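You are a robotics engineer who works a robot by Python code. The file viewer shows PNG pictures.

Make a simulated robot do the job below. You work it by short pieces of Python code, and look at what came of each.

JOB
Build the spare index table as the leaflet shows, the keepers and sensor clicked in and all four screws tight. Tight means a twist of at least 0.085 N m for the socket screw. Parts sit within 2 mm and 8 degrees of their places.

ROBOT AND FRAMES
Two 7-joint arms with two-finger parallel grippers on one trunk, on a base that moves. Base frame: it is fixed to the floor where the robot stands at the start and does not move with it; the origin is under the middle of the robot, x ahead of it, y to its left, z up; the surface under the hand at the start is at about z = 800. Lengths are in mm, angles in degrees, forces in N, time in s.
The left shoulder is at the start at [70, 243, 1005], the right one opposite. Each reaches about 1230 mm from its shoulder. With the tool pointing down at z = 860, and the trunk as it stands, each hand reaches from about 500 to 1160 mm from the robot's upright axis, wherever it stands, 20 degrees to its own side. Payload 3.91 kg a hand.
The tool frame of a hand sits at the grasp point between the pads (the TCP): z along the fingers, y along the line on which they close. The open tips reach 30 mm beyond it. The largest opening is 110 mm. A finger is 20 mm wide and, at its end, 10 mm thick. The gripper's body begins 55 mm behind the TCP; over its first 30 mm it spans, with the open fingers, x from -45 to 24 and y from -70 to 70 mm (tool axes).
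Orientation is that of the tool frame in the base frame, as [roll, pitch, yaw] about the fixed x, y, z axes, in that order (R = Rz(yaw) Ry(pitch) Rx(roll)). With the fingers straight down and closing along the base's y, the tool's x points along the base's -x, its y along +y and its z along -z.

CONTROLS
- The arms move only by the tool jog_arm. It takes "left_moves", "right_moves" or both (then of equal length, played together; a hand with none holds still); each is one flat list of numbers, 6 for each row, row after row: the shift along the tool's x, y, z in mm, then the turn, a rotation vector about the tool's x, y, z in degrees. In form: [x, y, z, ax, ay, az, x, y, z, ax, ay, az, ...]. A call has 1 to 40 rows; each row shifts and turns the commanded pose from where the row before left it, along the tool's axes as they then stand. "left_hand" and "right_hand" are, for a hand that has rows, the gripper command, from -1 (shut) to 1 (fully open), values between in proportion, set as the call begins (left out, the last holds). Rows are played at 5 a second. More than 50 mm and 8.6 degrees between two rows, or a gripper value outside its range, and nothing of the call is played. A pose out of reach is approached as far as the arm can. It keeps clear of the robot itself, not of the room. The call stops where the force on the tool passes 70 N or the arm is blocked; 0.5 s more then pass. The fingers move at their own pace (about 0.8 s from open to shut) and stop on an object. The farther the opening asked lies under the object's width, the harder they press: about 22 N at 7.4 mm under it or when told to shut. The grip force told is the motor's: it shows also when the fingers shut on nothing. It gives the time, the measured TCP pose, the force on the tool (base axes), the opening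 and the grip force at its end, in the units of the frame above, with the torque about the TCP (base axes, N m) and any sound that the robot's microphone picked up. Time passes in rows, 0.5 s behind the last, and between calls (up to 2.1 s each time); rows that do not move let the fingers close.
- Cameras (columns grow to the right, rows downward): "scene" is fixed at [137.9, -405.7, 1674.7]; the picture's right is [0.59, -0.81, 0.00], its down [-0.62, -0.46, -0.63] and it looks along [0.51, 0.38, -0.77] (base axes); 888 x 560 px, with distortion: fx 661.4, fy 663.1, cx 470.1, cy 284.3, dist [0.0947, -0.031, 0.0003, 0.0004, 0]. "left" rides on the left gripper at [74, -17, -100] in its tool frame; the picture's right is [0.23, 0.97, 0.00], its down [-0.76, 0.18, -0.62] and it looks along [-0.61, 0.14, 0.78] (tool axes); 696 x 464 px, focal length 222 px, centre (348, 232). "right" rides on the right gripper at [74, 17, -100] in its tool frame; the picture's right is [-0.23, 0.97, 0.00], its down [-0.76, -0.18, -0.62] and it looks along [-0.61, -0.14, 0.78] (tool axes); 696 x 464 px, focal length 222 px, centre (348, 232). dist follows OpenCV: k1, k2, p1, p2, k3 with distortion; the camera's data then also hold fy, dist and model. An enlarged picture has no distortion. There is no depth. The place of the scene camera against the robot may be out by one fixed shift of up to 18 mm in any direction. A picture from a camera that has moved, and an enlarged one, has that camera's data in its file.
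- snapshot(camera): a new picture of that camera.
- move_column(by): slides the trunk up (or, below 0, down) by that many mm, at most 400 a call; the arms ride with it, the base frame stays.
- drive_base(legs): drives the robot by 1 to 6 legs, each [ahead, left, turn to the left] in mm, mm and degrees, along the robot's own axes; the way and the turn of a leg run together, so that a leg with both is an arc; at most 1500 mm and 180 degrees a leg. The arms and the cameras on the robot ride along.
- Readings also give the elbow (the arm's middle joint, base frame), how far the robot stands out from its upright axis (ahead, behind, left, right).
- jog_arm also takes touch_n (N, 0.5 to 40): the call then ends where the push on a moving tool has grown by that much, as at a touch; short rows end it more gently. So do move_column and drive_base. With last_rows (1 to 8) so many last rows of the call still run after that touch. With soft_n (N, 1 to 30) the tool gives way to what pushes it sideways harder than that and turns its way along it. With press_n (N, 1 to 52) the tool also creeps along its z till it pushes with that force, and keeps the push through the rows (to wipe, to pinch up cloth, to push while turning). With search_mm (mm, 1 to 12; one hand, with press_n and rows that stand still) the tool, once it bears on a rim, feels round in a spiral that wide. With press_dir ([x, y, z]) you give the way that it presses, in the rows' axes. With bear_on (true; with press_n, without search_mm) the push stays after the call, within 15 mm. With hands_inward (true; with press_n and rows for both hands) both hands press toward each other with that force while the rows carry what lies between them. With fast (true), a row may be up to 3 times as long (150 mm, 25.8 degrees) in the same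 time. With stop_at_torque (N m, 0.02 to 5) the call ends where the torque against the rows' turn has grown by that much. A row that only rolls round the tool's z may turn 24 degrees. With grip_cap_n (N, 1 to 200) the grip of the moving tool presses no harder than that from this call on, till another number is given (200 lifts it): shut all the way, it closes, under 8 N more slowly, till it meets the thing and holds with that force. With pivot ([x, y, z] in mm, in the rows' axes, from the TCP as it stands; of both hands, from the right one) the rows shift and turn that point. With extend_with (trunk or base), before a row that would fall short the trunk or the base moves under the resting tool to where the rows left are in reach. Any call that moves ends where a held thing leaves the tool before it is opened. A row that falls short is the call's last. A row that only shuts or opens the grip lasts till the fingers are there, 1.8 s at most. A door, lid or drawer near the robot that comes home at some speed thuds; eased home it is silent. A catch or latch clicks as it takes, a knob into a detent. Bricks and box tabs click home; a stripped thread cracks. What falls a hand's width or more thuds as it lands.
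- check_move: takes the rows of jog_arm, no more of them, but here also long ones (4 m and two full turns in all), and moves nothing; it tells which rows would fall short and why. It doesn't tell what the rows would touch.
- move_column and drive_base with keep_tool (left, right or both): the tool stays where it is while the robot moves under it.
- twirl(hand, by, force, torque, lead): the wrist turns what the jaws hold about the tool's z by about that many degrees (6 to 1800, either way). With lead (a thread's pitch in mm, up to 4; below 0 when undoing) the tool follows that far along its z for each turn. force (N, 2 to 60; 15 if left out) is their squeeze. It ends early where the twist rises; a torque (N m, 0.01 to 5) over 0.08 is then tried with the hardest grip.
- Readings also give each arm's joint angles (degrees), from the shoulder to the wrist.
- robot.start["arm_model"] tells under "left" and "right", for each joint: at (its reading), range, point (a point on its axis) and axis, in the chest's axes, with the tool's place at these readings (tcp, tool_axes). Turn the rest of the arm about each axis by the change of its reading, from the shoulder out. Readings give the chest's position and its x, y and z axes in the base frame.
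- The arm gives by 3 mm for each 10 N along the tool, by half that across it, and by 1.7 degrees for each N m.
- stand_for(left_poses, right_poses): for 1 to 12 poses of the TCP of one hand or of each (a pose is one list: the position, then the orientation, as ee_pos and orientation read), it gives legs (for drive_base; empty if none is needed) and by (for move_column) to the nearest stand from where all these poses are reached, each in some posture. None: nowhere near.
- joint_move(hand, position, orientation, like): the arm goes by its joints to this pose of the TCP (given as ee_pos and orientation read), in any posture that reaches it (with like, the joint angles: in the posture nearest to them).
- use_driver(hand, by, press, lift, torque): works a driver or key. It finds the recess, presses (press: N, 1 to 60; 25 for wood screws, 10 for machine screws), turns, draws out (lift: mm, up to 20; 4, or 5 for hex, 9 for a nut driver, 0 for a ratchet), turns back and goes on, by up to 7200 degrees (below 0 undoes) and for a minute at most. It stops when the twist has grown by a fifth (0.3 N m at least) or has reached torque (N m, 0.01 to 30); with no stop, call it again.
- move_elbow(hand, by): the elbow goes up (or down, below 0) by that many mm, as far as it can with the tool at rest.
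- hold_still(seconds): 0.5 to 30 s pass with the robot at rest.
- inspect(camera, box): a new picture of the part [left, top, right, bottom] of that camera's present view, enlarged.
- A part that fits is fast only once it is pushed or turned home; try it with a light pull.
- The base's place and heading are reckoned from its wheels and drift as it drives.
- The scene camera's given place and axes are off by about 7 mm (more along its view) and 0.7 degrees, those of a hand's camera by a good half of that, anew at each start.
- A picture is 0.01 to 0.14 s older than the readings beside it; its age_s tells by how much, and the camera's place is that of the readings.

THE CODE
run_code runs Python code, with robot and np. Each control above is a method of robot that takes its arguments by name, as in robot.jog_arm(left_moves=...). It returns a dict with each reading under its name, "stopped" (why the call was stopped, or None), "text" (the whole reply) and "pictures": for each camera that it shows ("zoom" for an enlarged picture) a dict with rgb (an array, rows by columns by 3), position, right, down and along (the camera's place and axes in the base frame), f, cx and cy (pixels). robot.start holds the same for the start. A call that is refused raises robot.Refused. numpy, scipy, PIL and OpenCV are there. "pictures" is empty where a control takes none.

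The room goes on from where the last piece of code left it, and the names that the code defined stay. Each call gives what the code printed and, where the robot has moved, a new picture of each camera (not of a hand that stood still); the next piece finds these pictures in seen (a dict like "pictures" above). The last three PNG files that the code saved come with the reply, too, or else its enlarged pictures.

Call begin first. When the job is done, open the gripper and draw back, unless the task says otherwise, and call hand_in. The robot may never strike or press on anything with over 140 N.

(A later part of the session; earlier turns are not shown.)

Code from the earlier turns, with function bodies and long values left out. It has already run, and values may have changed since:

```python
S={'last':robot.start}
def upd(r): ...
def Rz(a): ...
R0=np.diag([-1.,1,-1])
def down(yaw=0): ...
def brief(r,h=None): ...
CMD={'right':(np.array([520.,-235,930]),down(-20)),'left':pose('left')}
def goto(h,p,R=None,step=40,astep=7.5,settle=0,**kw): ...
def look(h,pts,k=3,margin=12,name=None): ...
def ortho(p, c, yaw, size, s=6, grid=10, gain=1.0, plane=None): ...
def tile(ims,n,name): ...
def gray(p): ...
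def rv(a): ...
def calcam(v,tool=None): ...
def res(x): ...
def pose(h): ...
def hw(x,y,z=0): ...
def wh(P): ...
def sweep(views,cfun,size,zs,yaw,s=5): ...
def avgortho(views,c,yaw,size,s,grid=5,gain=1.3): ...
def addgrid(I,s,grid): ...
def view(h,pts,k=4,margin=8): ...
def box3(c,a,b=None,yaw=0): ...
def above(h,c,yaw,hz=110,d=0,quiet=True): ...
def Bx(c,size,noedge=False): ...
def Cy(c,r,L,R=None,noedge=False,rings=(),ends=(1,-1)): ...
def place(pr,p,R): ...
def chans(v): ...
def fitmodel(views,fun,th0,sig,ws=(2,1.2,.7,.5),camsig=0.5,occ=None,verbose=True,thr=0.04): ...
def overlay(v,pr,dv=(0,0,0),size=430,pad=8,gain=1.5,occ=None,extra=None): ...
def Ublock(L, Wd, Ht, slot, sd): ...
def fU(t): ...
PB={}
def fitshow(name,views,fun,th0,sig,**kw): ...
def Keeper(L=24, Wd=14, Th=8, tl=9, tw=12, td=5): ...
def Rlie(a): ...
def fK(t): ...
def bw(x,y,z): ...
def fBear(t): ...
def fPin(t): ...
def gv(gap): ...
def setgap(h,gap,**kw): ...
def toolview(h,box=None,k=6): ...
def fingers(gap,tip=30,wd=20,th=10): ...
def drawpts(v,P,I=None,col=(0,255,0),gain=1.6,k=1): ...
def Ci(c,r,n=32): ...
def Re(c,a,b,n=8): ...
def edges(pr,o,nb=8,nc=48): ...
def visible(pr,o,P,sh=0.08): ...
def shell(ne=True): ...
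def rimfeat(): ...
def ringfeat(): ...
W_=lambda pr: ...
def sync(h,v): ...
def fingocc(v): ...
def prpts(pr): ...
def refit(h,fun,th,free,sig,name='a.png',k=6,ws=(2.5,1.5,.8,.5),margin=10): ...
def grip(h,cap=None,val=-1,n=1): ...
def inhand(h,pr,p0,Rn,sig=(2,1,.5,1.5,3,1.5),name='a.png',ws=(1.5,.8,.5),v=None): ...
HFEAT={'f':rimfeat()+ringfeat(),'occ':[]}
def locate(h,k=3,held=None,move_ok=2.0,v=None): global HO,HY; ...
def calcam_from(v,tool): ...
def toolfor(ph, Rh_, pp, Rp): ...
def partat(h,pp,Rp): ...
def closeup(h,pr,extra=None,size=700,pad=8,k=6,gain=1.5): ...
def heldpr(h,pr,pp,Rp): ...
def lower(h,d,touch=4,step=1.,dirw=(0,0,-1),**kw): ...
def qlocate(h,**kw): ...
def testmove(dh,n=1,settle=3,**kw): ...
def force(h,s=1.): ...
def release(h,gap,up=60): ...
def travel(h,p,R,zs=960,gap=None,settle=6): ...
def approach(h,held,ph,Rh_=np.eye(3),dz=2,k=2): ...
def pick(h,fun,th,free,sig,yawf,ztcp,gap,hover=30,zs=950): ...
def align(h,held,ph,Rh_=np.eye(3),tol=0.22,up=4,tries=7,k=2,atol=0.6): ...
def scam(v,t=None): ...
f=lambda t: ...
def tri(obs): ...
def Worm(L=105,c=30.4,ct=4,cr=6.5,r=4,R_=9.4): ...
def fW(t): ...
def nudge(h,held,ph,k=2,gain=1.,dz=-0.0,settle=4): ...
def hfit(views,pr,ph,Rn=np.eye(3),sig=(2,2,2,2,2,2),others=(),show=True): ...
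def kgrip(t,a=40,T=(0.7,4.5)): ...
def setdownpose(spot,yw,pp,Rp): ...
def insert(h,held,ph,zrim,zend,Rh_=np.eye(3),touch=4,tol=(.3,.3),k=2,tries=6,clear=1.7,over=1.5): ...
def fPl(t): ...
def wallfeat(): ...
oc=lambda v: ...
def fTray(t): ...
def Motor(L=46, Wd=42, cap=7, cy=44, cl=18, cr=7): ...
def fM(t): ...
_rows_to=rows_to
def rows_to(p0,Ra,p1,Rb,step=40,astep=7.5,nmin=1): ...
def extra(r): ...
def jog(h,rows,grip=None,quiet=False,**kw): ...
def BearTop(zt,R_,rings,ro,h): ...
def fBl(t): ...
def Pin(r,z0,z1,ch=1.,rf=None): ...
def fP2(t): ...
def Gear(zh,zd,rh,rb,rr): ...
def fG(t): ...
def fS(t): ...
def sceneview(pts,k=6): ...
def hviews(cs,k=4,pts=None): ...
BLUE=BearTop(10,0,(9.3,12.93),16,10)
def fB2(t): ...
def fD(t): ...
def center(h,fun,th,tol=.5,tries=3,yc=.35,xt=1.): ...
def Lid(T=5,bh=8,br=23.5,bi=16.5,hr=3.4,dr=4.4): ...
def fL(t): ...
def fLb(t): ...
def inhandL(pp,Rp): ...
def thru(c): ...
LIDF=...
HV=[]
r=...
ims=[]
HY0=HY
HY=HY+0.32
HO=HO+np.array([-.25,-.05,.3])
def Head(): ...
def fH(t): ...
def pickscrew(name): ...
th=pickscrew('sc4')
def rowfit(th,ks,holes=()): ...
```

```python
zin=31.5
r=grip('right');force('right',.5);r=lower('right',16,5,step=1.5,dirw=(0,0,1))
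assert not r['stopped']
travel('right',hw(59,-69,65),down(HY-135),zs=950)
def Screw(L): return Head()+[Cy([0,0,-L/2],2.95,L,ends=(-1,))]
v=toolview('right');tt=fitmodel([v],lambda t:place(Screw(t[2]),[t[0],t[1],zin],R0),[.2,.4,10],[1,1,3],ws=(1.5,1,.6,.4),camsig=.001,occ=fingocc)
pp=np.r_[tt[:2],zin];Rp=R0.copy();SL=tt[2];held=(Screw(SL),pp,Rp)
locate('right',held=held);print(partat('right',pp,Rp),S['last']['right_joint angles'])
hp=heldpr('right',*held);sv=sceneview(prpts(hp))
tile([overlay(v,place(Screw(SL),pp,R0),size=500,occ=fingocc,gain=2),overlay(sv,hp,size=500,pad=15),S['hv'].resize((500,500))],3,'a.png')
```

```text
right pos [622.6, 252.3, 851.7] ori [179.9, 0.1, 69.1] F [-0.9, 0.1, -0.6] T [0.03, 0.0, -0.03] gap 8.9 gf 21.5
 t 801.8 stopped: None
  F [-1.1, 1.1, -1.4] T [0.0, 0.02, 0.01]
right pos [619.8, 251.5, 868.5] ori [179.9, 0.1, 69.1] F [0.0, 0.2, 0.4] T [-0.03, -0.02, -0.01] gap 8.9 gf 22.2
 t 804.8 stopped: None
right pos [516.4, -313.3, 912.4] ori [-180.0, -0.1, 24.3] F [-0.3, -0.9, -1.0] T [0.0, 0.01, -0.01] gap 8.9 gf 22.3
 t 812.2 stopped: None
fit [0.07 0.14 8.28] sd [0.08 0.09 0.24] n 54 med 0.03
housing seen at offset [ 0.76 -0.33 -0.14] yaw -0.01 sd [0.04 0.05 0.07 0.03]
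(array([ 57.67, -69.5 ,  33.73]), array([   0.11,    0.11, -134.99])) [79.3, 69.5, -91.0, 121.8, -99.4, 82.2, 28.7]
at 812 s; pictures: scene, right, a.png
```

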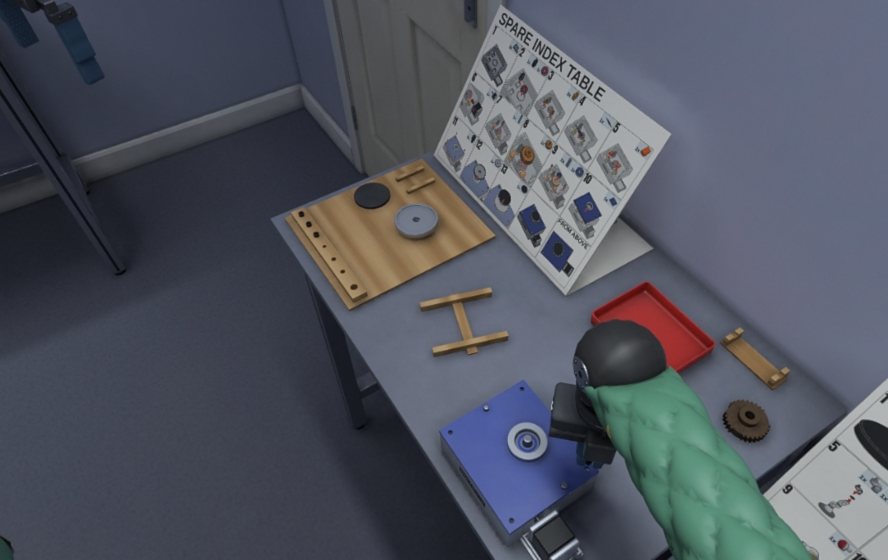

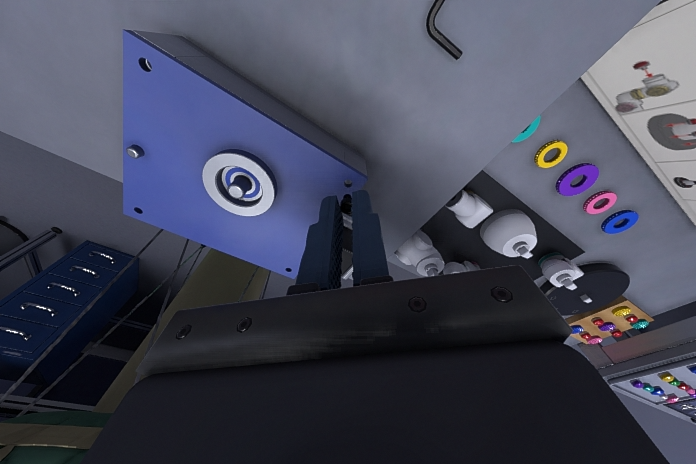

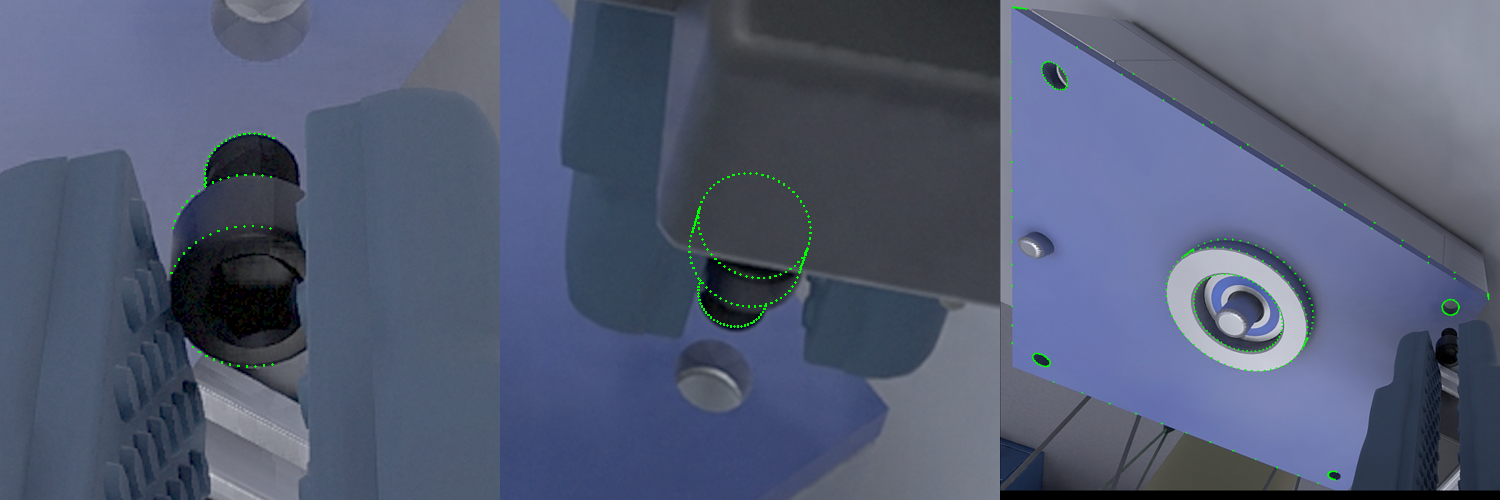

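```python
pp[1]=.25;held=(Screw(9),pp,Rp)
ok=insert('right',held,(58.9,-69.1),15.1,8.5,Rh_=Rz(-135),tol=(.25,.25),k=3,touch=3.5,over=2,clear=1.5,tries=8);print(ok)
closeup('right',heldpr('right',*held),pad=8,gain=2).save('a.png')
```

```text
at (array([ 58.32, -68.98,  19.15]), array([   0.14,    0.1 , -135.01]))
  align 0 [-0.58  0.12  2.55] [ 0.12 -0.07 -0.01]
  align 1 [ 0.92 -0.86 -0.09] [ 0.1  -0.05  0.  ]
  nudge [-0.38  0.46 -0.08] [-0.7, 0.5, -0.3]
  nudge [ 0.01 -0.15 -0.48] [0.0, 0.9, 0.2]
right pos [518.1, -312.2, 890.9] ori [-180.0, 0.0, 24.3] F [-2.1, 2.2, 0.2] T [0.0, 0.03, 0.07] gap 8.8 gf 22.1
 t 820.2 stopped: stopped in row 7 (right hand): the force on the tool changed by as much as was asked; the commanded pose now lies on the row's line, as far along as the tool got
  >> stopped in row 7 (right hand): the force on the tool changed by as much as was asked; the commanded pose now lies on the row's line, as far along as the tool got
  end (array([ 58.94, -69.21,  10.6 ]), array([   0.05,    0.11, -134.98]))
False
at 820 s; pictures: scene, right, a.png
```

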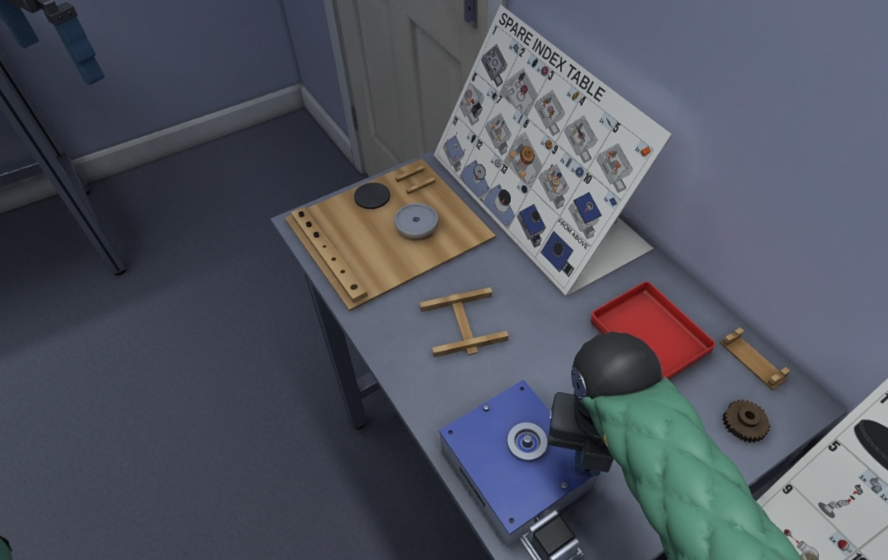

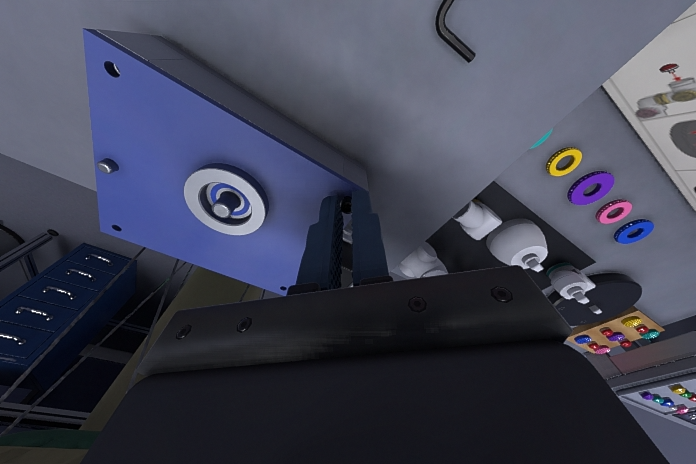

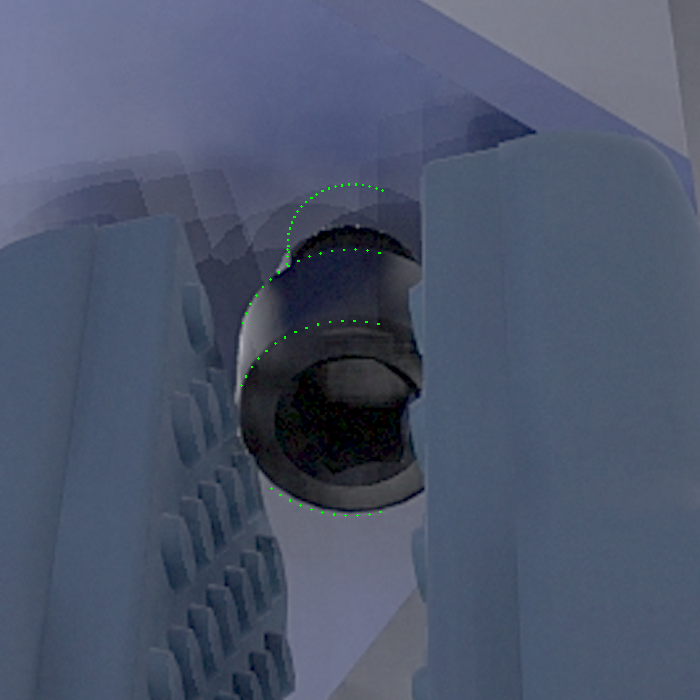

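```python
force('right',1)
for i in range(4):
    r=jog('right',[[0,0,.7,0,0,0],[0]*6],quiet=True);extra(r);F=force('right',1);qlocate('right',held=held,k=2);print(partat('right',pp,Rp))
    if F[2]>3:break
closeup('right',heldpr('right',*held),pad=8,gain=2).save('a.png')
```

```text
F [-2.0, 1.6, 0.3] T [0.0, 0.02, -0.01]
  F [1.6, -0.5, 1.9] T [-0.01, -0.06, -0.02]
(array([ 59.  , -69.25,  10.66]), array([   0.2 ,    0.02, -134.96]))
  F [2.2, -0.1, 2.7] T [-0.03, -0.07, -0.02]
(array([ 59.08, -69.37,  10.62]), array([   0.26,    0.02, -134.98]))
  F [1.9, -1.3, 4.3] T [-0.06, -0.09, 0.03]
(array([ 59.09, -69.39,  10.59]), array([   0.26,    0.02, -134.96]))
at 826 s; pictures: scene, a.png
```

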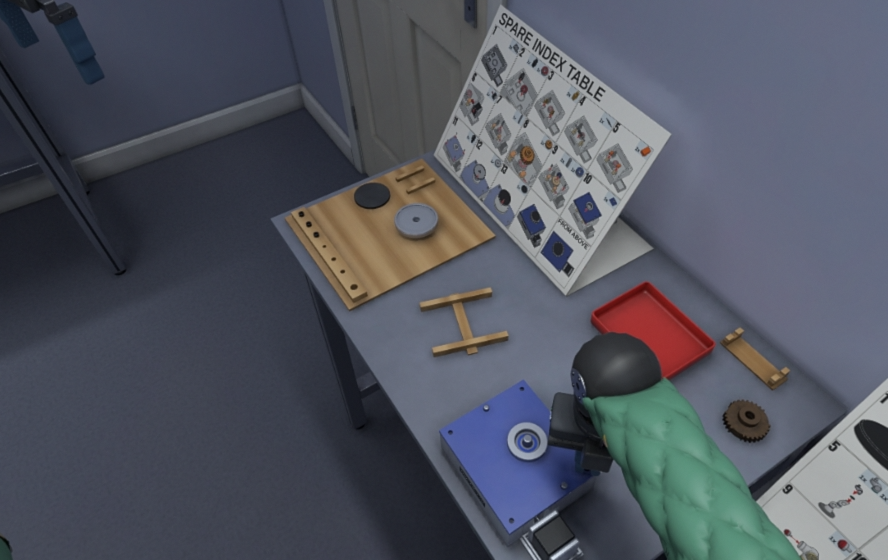

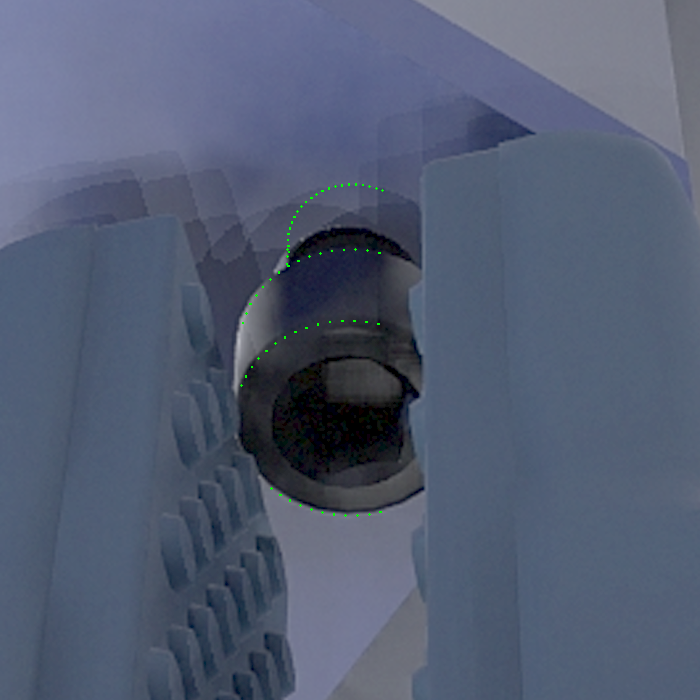

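```python
jog('right',[[0,0,-.8,0,0,0],[0]*6],quiet=True);force('right',.5)
def twirl(h,**kw):
    r=upd(robot.twirl(hand=h,**kw));brief(r,h);extra(r);CMD[h]=pose(h);print(r[h+'_joint angles']);return r
r=twirl('right',by=360,force=15,lead=1.0)
def headz(c,z0,name='a.png'):
    qlocate('right',k=3)
    pr=W_(place(Head(),[c[0],c[1],z0],np.eye(3)));m=look('right',prpts(pr),6,12);gray(m);q=calcam(m,CMD['right'])
    f=lambda t:W_(place(Head(),t[:3],np.eye(3)))
    t=fitmodel([q],f,[c[0],c[1],z0],[.15,.15,3],camsig=.001,occ=fingocc,ws=(1.5,1,.6,.4));S['hz']=overlay(q,f(t),size=500,occ=fingocc,gain=2)
    if name:S['hz'].save(name)
    p,R=CMD['right'];print('head in tool',R.T@(hw(*t)-p),'tool',wh(p));return t
t=headz((59,-69.2),9.7)
```

```text
F [0.8, 0.7, 2.8] T [0.01, -0.04, 0.0]
right pos [518.0, -311.8, 891.2] ori [-180.0, 0.5, 24.0] F [-0.6, -0.4, 1.1] T [0.01, 0.0, 0.01] gap 16.1 gf 0.1
 t 851.4 stopped: None
  >> fingers rolled: 360.0 | strokes: 4
[56.0, 67.2, -66.5, 120.8, -105.1, 89.4, 27.0]
fit [ 59.03 -69.19   9.37] sd [0.13 0.09 0.26] n 90 med 0.06
head in tool [ 0.28  0.74 32.91] tool [ 58.46 -68.74  42.29]
at 851 s; pictures: scene, right, a.png
```

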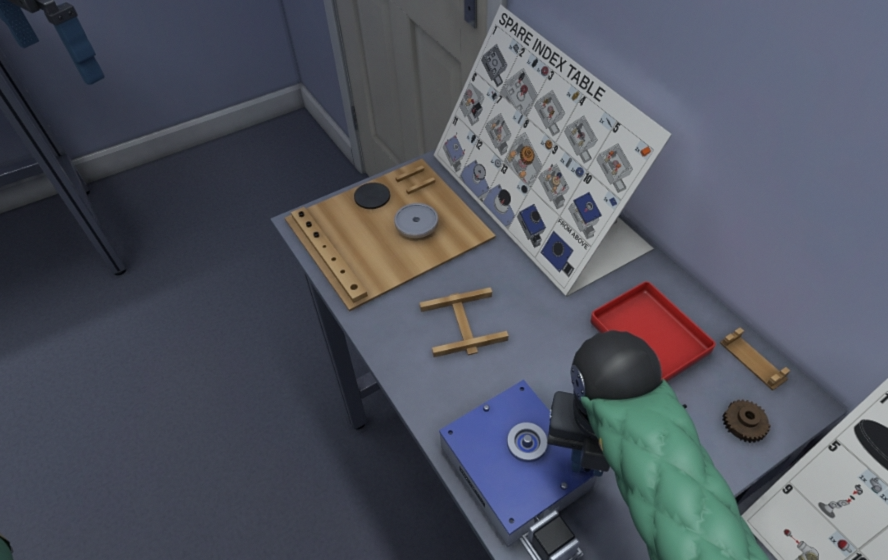

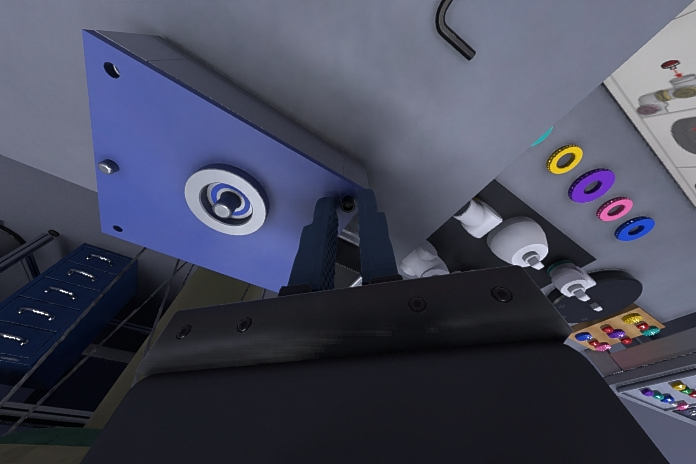

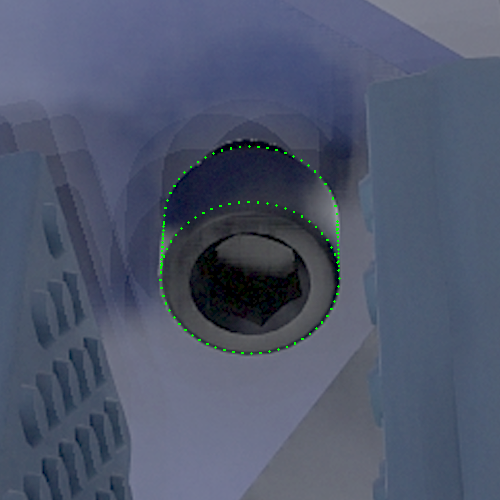

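```python
def overhead(c,z,zin=31.2,tol=.4,tries=5):
    held=(Head(),np.array([0,.25,zin]),R0)
    for i in range(tries):
        e=partat('right',*held[1:])[0]-[c[0],c[1],z]
        if np.abs(e[:2]).max()<tol and abs(e[2])<.5:break
        nudge('right',held,(c[0],c[1],z),k=3,gain=.8,dz=-e[2]*.9)
overhead((59,-69.2),t[2])
r=twirl('right',by=720,force=15,lead=1.0)
t=headz((59,-69.2),7.4)
```

```text
nudge [ 0.14  0.49 -0.09] [-0.2, -0.4, 0.2]
  nudge [ 0.14  0.49 -0.03] [1.4, -0.1, 0.2]
  nudge [-0.1  -0.87  0.57] [0.3, -0.3, 0.1]
  nudge [-0.01 -0.01 -0.84] [0.0, -0.3, -0.1]
  nudge [0.48 0.33 0.45] [-1.1, -0.2, 0.4]
right pos [517.2, -311.6, 887.7] ori [179.9, 1.1, 23.8] F [0.0, 0.5, -0.4] T [0.02, -0.01, 0.0] gap 15.0 gf 0.1
 t 900.9 stopped: None
  >> fingers rolled: 720.0 | strokes: 6
[44.1, 63.9, -51.9, 120.4, -108.3, 95.9, 25.3]
fit [ 58.99 -69.17   7.44] sd [0.13 0.09 0.25] n 73 med 0.05
head in tool [-0.22  0.42 32.35] tool [ 59.2  -68.29  39.78]
at 901 s; pictures: scene, a.png
```

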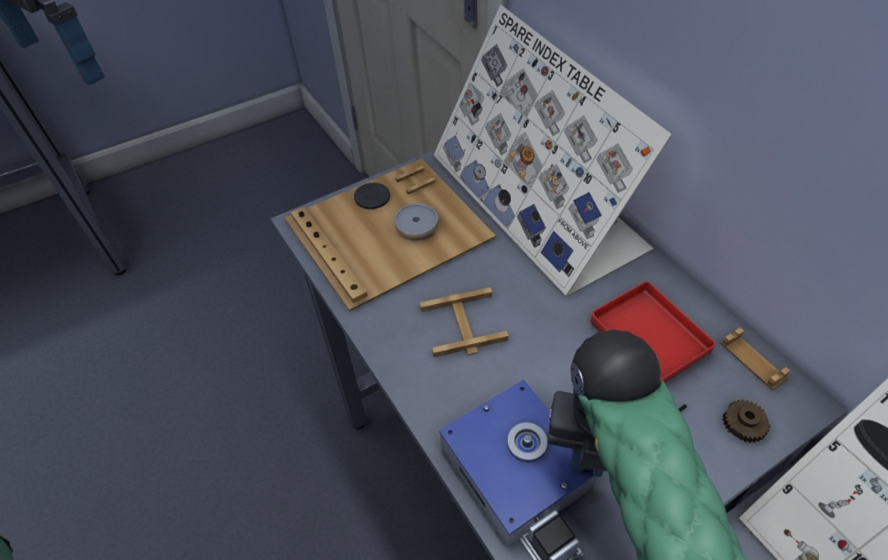

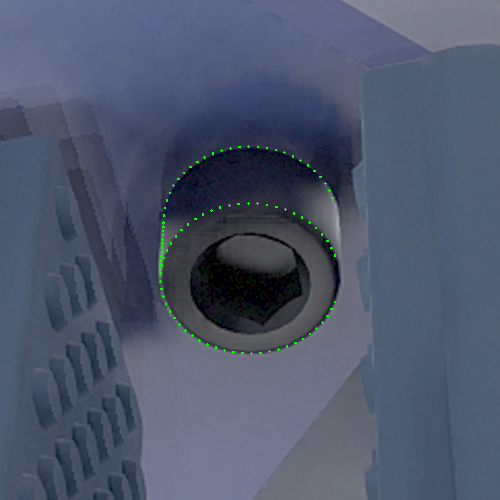

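```python
def elbow(h='right',z=1220):
    e=S['last'][h+'_elbow'][2]
    if e<z-40:
        r=upd(robot.move_elbow(hand=h,by=min(400,z-e)));extra(r);CMD[h]=pose(h);print('elbow',r[h+'_elbow'],r[h+'_joint angles'])
def liftoff(h='right',up=50):
    r=jog(h,[[0,0,-3,0,0,0]]*3+[[0,0,-(up-9)/3,0,0,0]]*3,quiet=True);extra(r)
def pickscrew(name,ks):
    th=np.r_[PB[name][:2]+[1.2,-.6],820.4]
    th,ok=pick('right',fH,th,[0,1],[2,2],lambda t:HY0-90,851.5,20,hover=25,zs=950)
    assert ok
    if len(ks)>1: t=rowfit(th,ks);dz=t[2]-th[2];th=t[:3];p,R=CMD['right'];S['pin']=R.T@(th-p)
    return center('right',fH,th,tol=.45,xt=.4,tries=5)
def fetch(name,ks,c,yw):
    th=pickscrew(name,ks);zin=S['pin'][2];assert 30.3<zin<32.4
    r=grip('right');force('right',.5);r=lower('right',16,5,step=1.5,dirw=(0,0,1));assert not r['stopped']
    travel('right',hw(c[0],c[1],65),down(HY+yw),zs=950)
    v=toolview('right');tt=fitmodel([v],lambda t:place(Screw(t[2]),[t[0],t[1],zin],R0),[.2,.25,8.3],[1,.3,1],ws=(1.5,1,.6,.4),camsig=.001,occ=fingocc)
    pp=np.r_[tt[:2],zin];held=(Screw(9),pp,R0.copy())
    locate('right',held=held);print(partat('right',pp,R0),S['last']['right_joint angles'])
    tile([overlay(v,place(Screw(tt[2]),pp,R0),size=500,occ=fingocc,gain=2),S['hv'].resize((500,500))],2,'a.png');return held
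def dropfeat(c): HFEAT['f']=[a for a in HFEAT['f'] if not(a['k']=='o' and np.hypot(*(a['c'][:2]-c))<1)];HFEAT['occ']+=[Cy([c[0],c[1],10],5,8,noedge=True)]
liftoff();elbow();dropfeat((59,-69))
held=fetch('sc3',[0,1,2],(-59,69),-45)
```

```text
elbow [191.4, -685.2, 1218.1] [88.3, 68.8, -99.8, 121.5, -96.4, 81.3, 29.4]
right pos [632.8, 281.1, 877.4] ori [179.6, 0.2, 69.1] F [-0.1, 0.8, -0.2] T [-0.01, -0.02, 0.01] gap 19.9 gf 0.0
 t 912.4 stopped: None
fit [633.37 279.14] sd [0.05 0.06] n 89 med 0.04
right pos [631.7, 281.0, 850.9] ori [-180.0, 0.1, 68.6] F [-0.6, -1.0, 0.7] T [-0.01, 0.0, 0.0] gap 19.9 gf 0.1
 t 914.2 stopped: None
fit [633.14 279.14] sd [0.06 0.06] n 90 med 0.03
in tool [-0.33  0.28 31.26]
fit [633.08 279.47 820.75 -20.3 ] sd [0.06 0.05 0.16 0.07] n 252 med 0.04
row: in tool [-0.16  0.31 30.99]
right pos [632.4, 283.0, 851.3] ori [-180.0, 0.2, 68.6] F [-0.5, -0.3, 0.1] T [0.0, 0.0, 0.0] gap 9.1 gf 22.3
 t 915.0 stopped: None
  F [0.1, 0.2, 0.5] T [0.01, 0.0, -0.03]
right pos [632.3, 282.6, 866.0] ori [-180.0, 0.2, 68.6] F [-0.1, -0.6, -0.9] T [0.0, -0.04, 0.02] gap 9.1 gf 22.0
 t 918.1 stopped: None
right pos [457.7, -142.1, 911.0] ori [-179.9, -0.2, 114.3] F [-0.1, -0.2, 0.2] T [-0.02, 0.01, 0.01] gap 9.1 gf 21.7
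 t 924.0 stopped: None
fit [-1.11  0.12  8.39] sd [0.08 0.08 0.25] n 53 med 0.02
housing seen at offset [-0.29  0.3   1.11] yaw 0.01 sd [0.06 0.08 0.1  0.04]
(array([-57.17,  68.37,  32.22]), array([ -0.05,   0.33, -44.99])) [87.6, 54.8, -102.5, 130.3, -100.7, 79.7, -37.5]
at 924 s; pictures: scene, right, b.png, a.png
```

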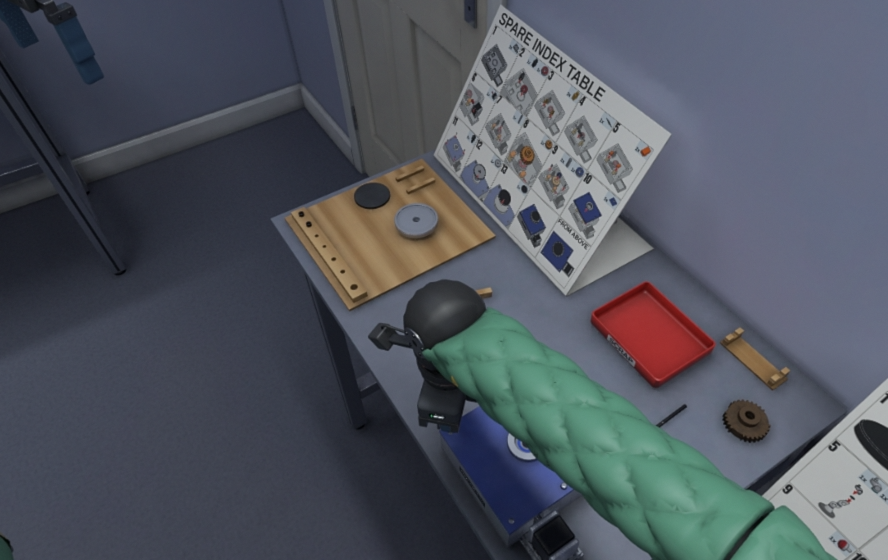

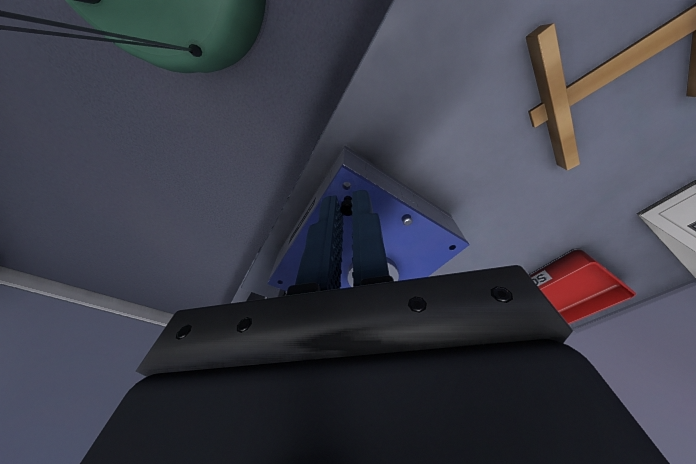

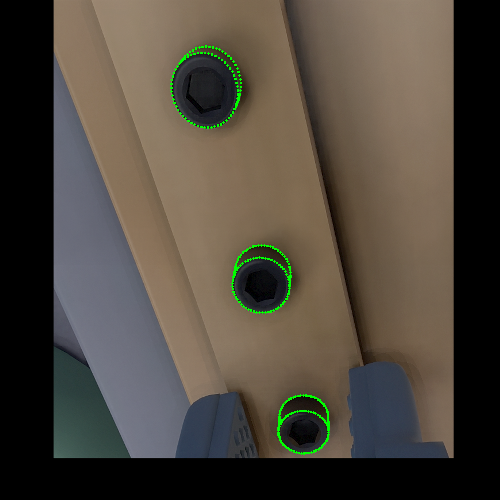

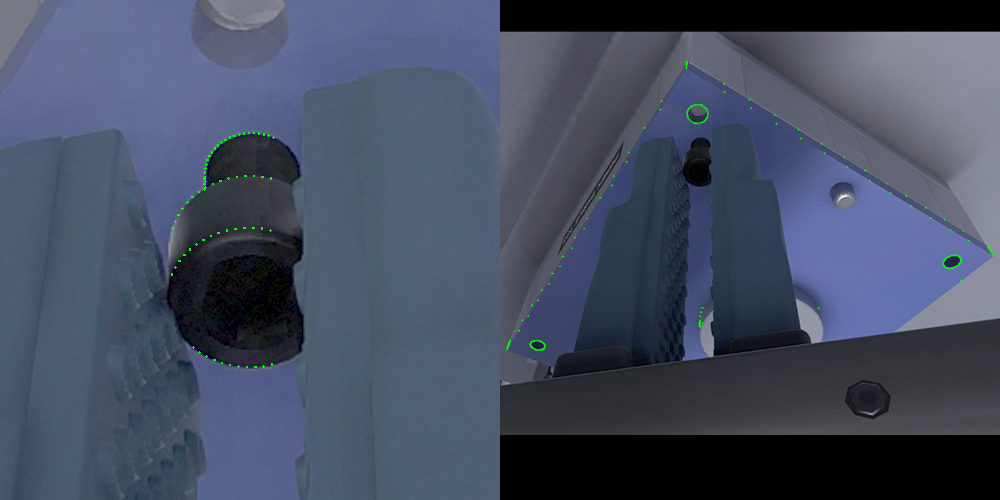

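```python
def setscrew(held,c,yw):
    pr,pp,Rp=held
    insert('right',held,c,15.1,8.5,Rh_=Rz(yw),tol=(.25,.25),k=3,touch=3.5,over=2,clear=1.5,tries=8)
    for i in range(5):
        F=force('right',.5)
        if F[2]>2.5:break
        r=jog('right',[[0,0,.7,0,0,0],[0]*6],quiet=True);extra(r)
    qlocate('right',held=held,k=3);a=partat('right',pp,Rp);print(a);closeup('right',heldpr('right',*held),pad=8,gain=2).save('b.png');return a[0]
a=setscrew(held,(-58.8,69.15),-45)
```

```text
at (array([-58.61,  68.52,  18.48]), array([  0.36,  -0.2 , -44.99]))
  align 0 [ 0.19 -0.63  1.88] [ 0.25 -0.31  0.01]
  align 1 [-0.95  0.49  1.59] [ 0.21 -0.35  0.05]
  nudge [ 0.58 -0.01  0.23] [-0.5, 0.4, 0.4]
  nudge [ 0.33 -0.6  -0.37] [0.2, -0.7, 0.2]
  nudge [ 0.27 -0.63 -0.39] [-0.9, 0.8, 0.8]
  nudge [-0.59  0.05 -0.41] [-0.7, -0.5, -0.8]
  nudge [-1.48  1.23  0.87] [1.0, 1.4, -0.3]
  nudge [ 1.34  0.21 -0.3 ] [-0.2, 0.0, -0.7]
  nudge [ 0.98 -0.47 -0.55] [-0.4, -0.6, -0.8]
  nudge [ 0.17  0.21 -0.56] [-1.0, -0.7, -0.9]
right pos [456.6, -140.5, 888.8] ori [179.6, 0.1, 114.3] F [0.7, 0.2, 0.1] T [0.02, -0.03, 0.0] gap 9.1 gf 21.9
 t 939.8 stopped: stopped in row 9 (right hand): the force on the tool changed by as much as was asked; the commanded pose now lies on the row's line, as far along as the tool got
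  >> stopped in row 9 (right hand): the force on the tool changed by as much as was asked; the commanded pose now lies on the row's line, as far along as the tool got
  end (array([-58.02,  69.36,  10.23]), array([  0.38,  -0.26, -45.02]))
  F [1.5, -2.2, 0.5] T [-0.05, -0.05, -0.03]
  F [1.6, -2.1, 0.6] T [-0.02, -0.03, -0.01]
  F [2.1, -3.4, 0.9] T [-0.06, -0.03, 0.02]
  F [2.1, -2.7, 1.8] T [-0.05, -0.08, 0.01]
  F [1.4, -2.5, 7.6] T [-0.11, -0.05, -0.01]
(array([-58.73,  69.27,   9.6 ]), array([  0.23,  -0.41, -44.96]))
at 944 s; pictures: scene, right, b.png
```

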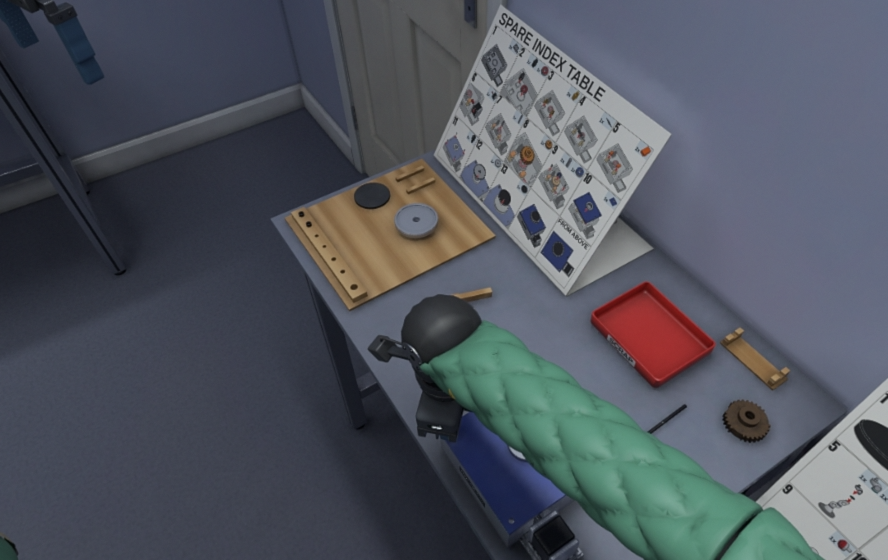

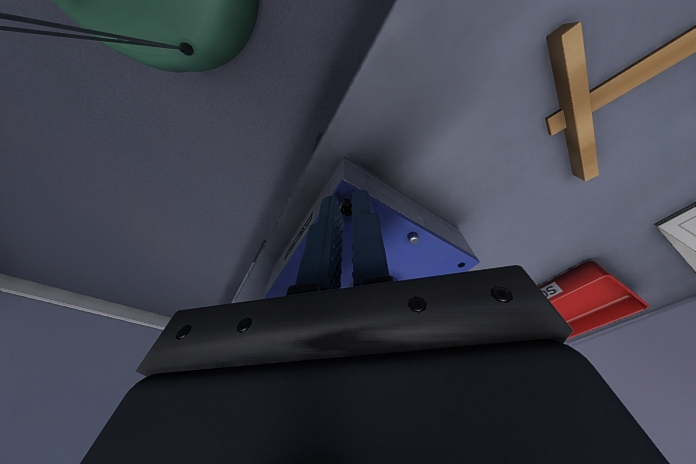

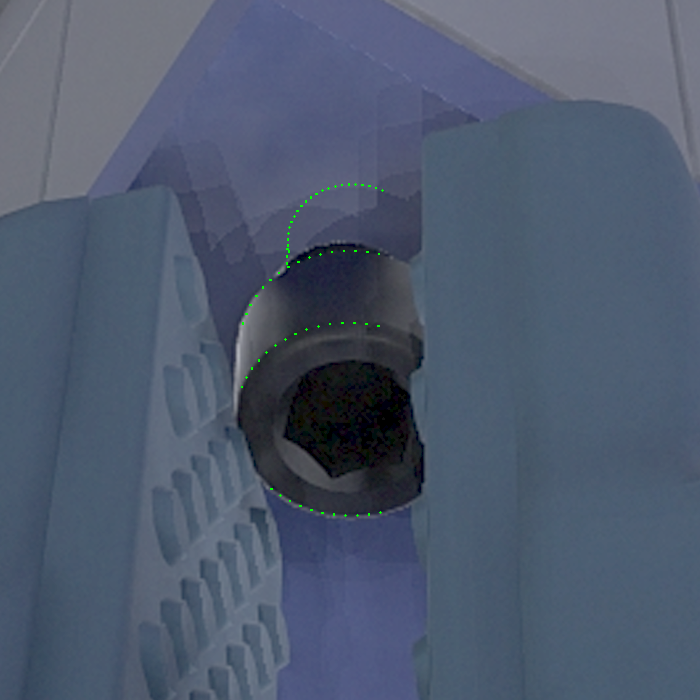

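```python
def startscrew(held,c,a):
    pr,pp,Rp=held
    F=force('right',.5)
    if F[2]>5: jog('right',[[0,0,-.8,0,0,0],[0]*6],quiet=True)
    p0,Ra=CMD['right'];rows=[];pc=p0.copy();Rc=Ra.copy();ax=p0+Ra@np.r_[pp[:2],0]
    for i in range(1,10):
        Rn=Ra@Rz(8*i);pn=ax-Rn@np.r_[pp[:2],0]+Ra[:,2]*(8*i/360);rows+=_rows_to(pc,Rc,pn,Rn,40,8.3);pc,Rc=pn,Rn
    r=jog('right',rows+[[0]*6]);extra(r);r=setgap('right',18,quiet=True);extra(r)
    r=jog('right',[[0,0,0,0,0,-8]]*4+[[0]*6]*3,quiet=True)
    t=headz(c,a[2],name=None);return t
t=startscrew(held,(-58.75,69.25),a)
c=t[:2].copy();overhead(c,t[2],zin=31.0)
r=twirl('right',by=float(round((t[2]-7.2)*360)),force=15,lead=1.0)
t=headz(c,7.3)
```

```text
F [0.9, -2.8, 6.2] T [-0.08, 0.0, 0.03]
right pos [457.0, -140.7, 888.8] ori [180.0, -0.4, 42.4] F [-0.9, -0.1, 3.8] T [-0.03, 0.01, -0.03] gap 9.1 gf 22.1
 t 948.1 stopped: None
fit [-58.43  69.23   9.51] sd [0.05 0.14 0.25] n 90 med 0.04
head in tool [-1.35 -0.27 29.03] tool [-58.35  70.58  38.54]
  nudge [-0.12  0.56 -0.13] [-1.2, 0.8, 0.1]
  nudge [-0.15  0.54 -0.15] [0.7, 0.3, -0.4]
  nudge [0.89 0.18 0.9 ] [-0.2, -0.3, 1.0]
  nudge [-0.28  0.3  -0.3 ] [0.2, 0.2, -0.4]
right pos [456.4, -140.6, 883.7] ori [180.0, -0.6, -38.5] F [-0.9, -1.1, -0.2] T [0.01, 0.01, -0.01] gap 15.5 gf 0.0
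 t 1001.2 stopped: None
  >> fingers rolled: 832.0 | strokes: 6
[45.5, 49.6, -56.5, 130.0, -114.2, 104.6, 107.4]
fit [-58.51  69.14   8.87] sd [0.13 0.09 0.26] n 76 med 0.04
head in tool [ 0.39  0.79 28.62] tool [-58.95  70.1   37.49]
at 1001 s; pictures: scene, right, a.png
```

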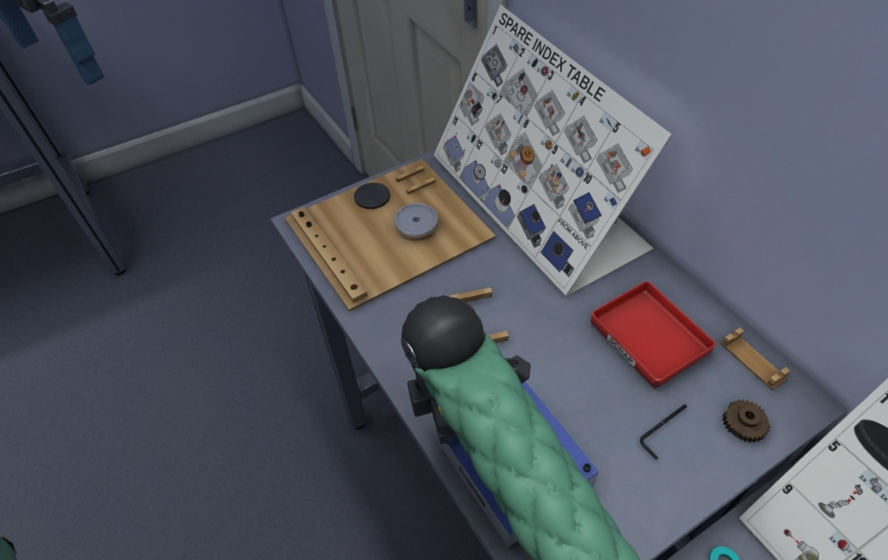

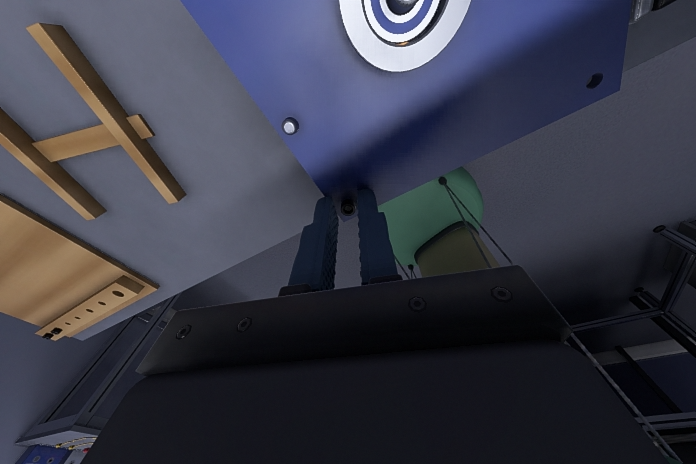

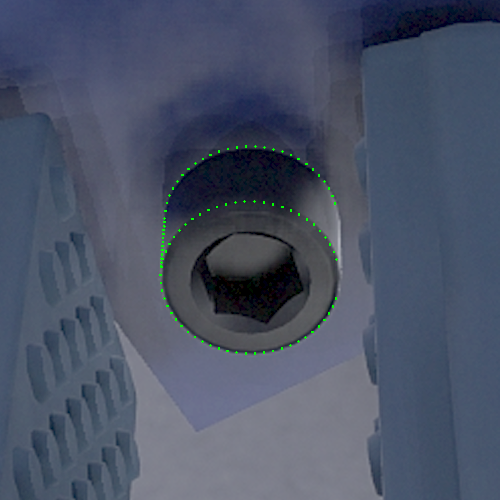

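```python
liftoff();elbow();dropfeat((-59,69))
def heads(cs,z0=7.3,views=((-180,(-10,0,85)),(-90,(0,-15,85)),(0,(0,0,85)))):
    global ims
    HVs=hviews(views,k=6);ims=[];out=[]
    for c in cs: out.append(hfit(HVs,Head(),(c[0],c[1],z0),sig=(1,1,2,.1,.1,.01))[:3])
    tile([i.resize((260,260)) for i in ims],6,'a.png');S['HV']=HVs;return out
o=heads([(59,-69.2),(-58.5,69.3)])
```

```text
elbow [303.2, -611.3, 1218.1] [91.2, 54.8, -103.2, 131.4, -98.6, 80.5, 116.0]
fit [ 58.78 -69.1    7.19   0.01   0.01   0.  ] sd [0.05 0.07 0.12 0.1  0.1  0.01] n 270 med 0.05
fit [-58.49  69.33   7.53  -0.01  -0.01  -0.  ] sd [0.05 0.05 0.12 0.1  0.1  0.01] n 257 med 0.06
at 1014 s; pictures: scene, right, a.png
```

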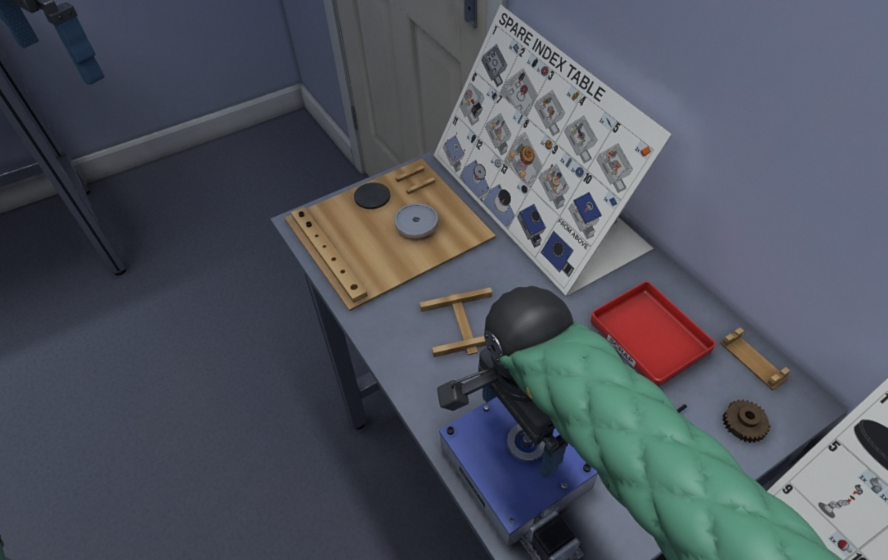

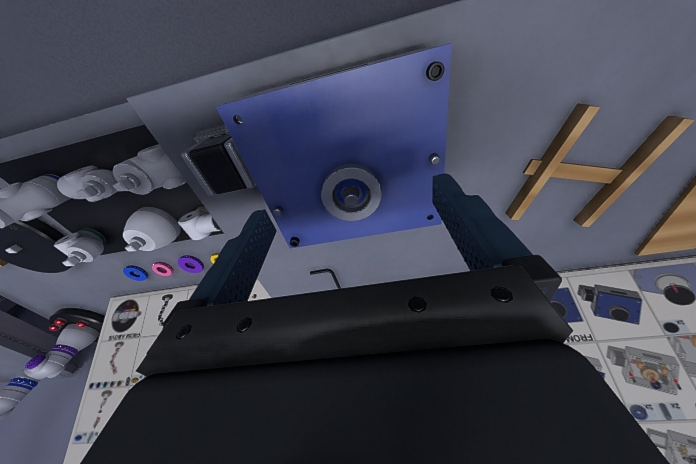

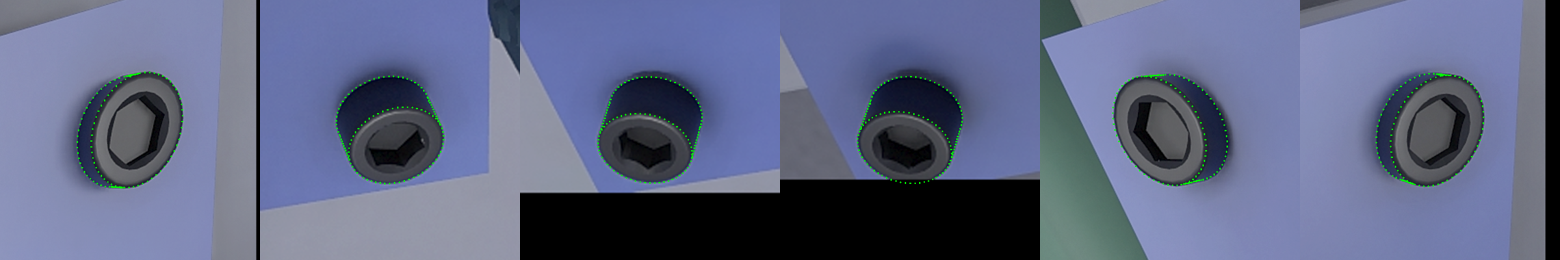

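```python
SC={1:o[0].copy(),2:o[1].copy()}
HFEAT['f']+=[Cy([*SC[k][:2],SC[k][2]+2.9],4.8,5.8) for k in(1,2)];HFEAT['occ']=HFEAT['occ'][:4]
held=fetch('sc2',[0,1],(59,69),-90)
a=setscrew(held,(59.25,68.9),-90)
```

```text
right pos [644.7, 309.3, 877.3] ori [-179.9, 0.0, 68.6] F [-0.6, -0.5, -0.5] T [0.0, -0.05, 0.02] gap 19.9 gf 0.1
 t 1020.9 stopped: None
fit [642.46 308.11] sd [0.05 0.06] n 90 med 0.03
right pos [643.0, 310.6, 851.7] ori [-179.9, 0.1, 69.2] F [0.0, 0.2, 0.3] T [0.0, -0.04, -0.05] gap 19.9 gf 0.1
 t 1022.7 stopped: None
fit [642.8  307.94] sd [0.06 0.06] n 90 med 0.03
in tool [-0.95 -0.28 31.25]
fit [643.38 308.43 820.84 -20.21] sd [0.11 0.13 0.31 0.13] n 179 med 0.05
row: in tool [-0.71 -0.22 30.87]
fit [643.03 308.58] sd [0.06 0.06] n 90 med 0.05
in tool [ 0.46 -0.59 30.91]
fit [643.78 308.46] sd [0.06 0.06] n 90 med 0.04
in tool [ 0.31  0.65 31.18]
right pos [643.1, 309.8, 852.0] ori [-179.9, 0.1, 69.2] F [0.2, -0.6, 1.0] T [0.02, 0.01, -0.01] gap 8.9 gf 22.0
 t 1025.1 stopped: None
  F [-0.2, -0.6, 0.6] T [-0.01, -0.01, -0.02]
right pos [642.0, 308.9, 867.4] ori [-179.9, 0.0, 69.2] F [0.5, 0.0, 0.4] T [0.01, 0.0, -0.01] gap 8.9 gf 21.7
 t 1028.3 stopped: None
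right pos [566.5, -185.4, 914.6] ori [179.8, 0.2, 69.2] F [0.4, 0.6, -0.6] T [-0.02, 0.02, -0.02] gap 8.9 gf 22.0
 t 1034.5 stopped: None
fit [-0.38  0.24  8.25] sd [0.08 0.08 0.24] n 52 med 0.03
housing seen at offset [ 0.07  0.31 -0.46] yaw 0.03 sd [0.1  0.04 0.14 0.05]
(array([59.67, 67.88, 34.96]), array([  0.04,  -0.3 , -90.19])) [86.8, 53.8, -100.8, 116.6, -98.5, 78.9, -5.2]
  at (array([59.42, 68.79, 18.76]), array([ -0.25,   0.16, -89.68]))
  align 0 [ 0.17 -0.11  2.16] [-0.06  0.26  0.32]
  align 1 [-0.55 -0.13 -0.11] [-0.07  0.3   0.3 ]
  nudge [-0.52 -0.15 -0.12] [-0.3, -0.1, 0.1]
  nudge [ 0.02  0.35 -0.32] [0.4, 0.0, -0.3]
  nudge [ 0.05  0.39 -0.28] [-0.2, 0.0, -0.1]
  nudge [-0.11 -0.28  0.17] [-0.5, 0.6, -0.3]
  nudge [-0.14 -0.26  0.19] [-0.7, 0.1, -0.6]
  nudge [-0.12 -0.26  0.19] [0.2, -0.4, -0.8]
  nudge [-0.12 -0.27  0.2 ] [0.0, -0.3, 0.4]
  nudge [ 0.71  0.65 -0.07] [-0.3, -0.1, 0.3]
right pos [567.7, -181.0, 888.5] ori [-179.7, 0.2, 69.5] F [-1.6, 0.0, 0.8] T [-0.04, 0.01, -0.02] gap 8.9 gf 22.0
 t 1050.6 stopped: stopped in row 9 (right hand): the force on the tool changed by as much as was asked; the commanded pose now lies on the row's line, as far along as the tool got
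  >> stopped in row 9 (right hand): the force on the tool changed by as much as was asked; the commanded pose now lies on the row's line, as far along as the tool got
  end (array([59.5 , 69.27, 10.06]), array([ -0.34,   0.12, -89.7 ]))
  F [-1.1, -1.2, 0.8] T [0.01, 0.04, -0.02]
  F [-1.2, -0.1, 1.5] T [-0.01, 0.03, 0.0]
  F [-1.6, -1.1, 2.9] T [-0.01, 0.01, 0.02]
(array([59.49, 69.29, 10.04]), array([ -0.33,   0.13, -89.7 ]))
at 1053 s; pictures: scene, right, a.png, b.png
```

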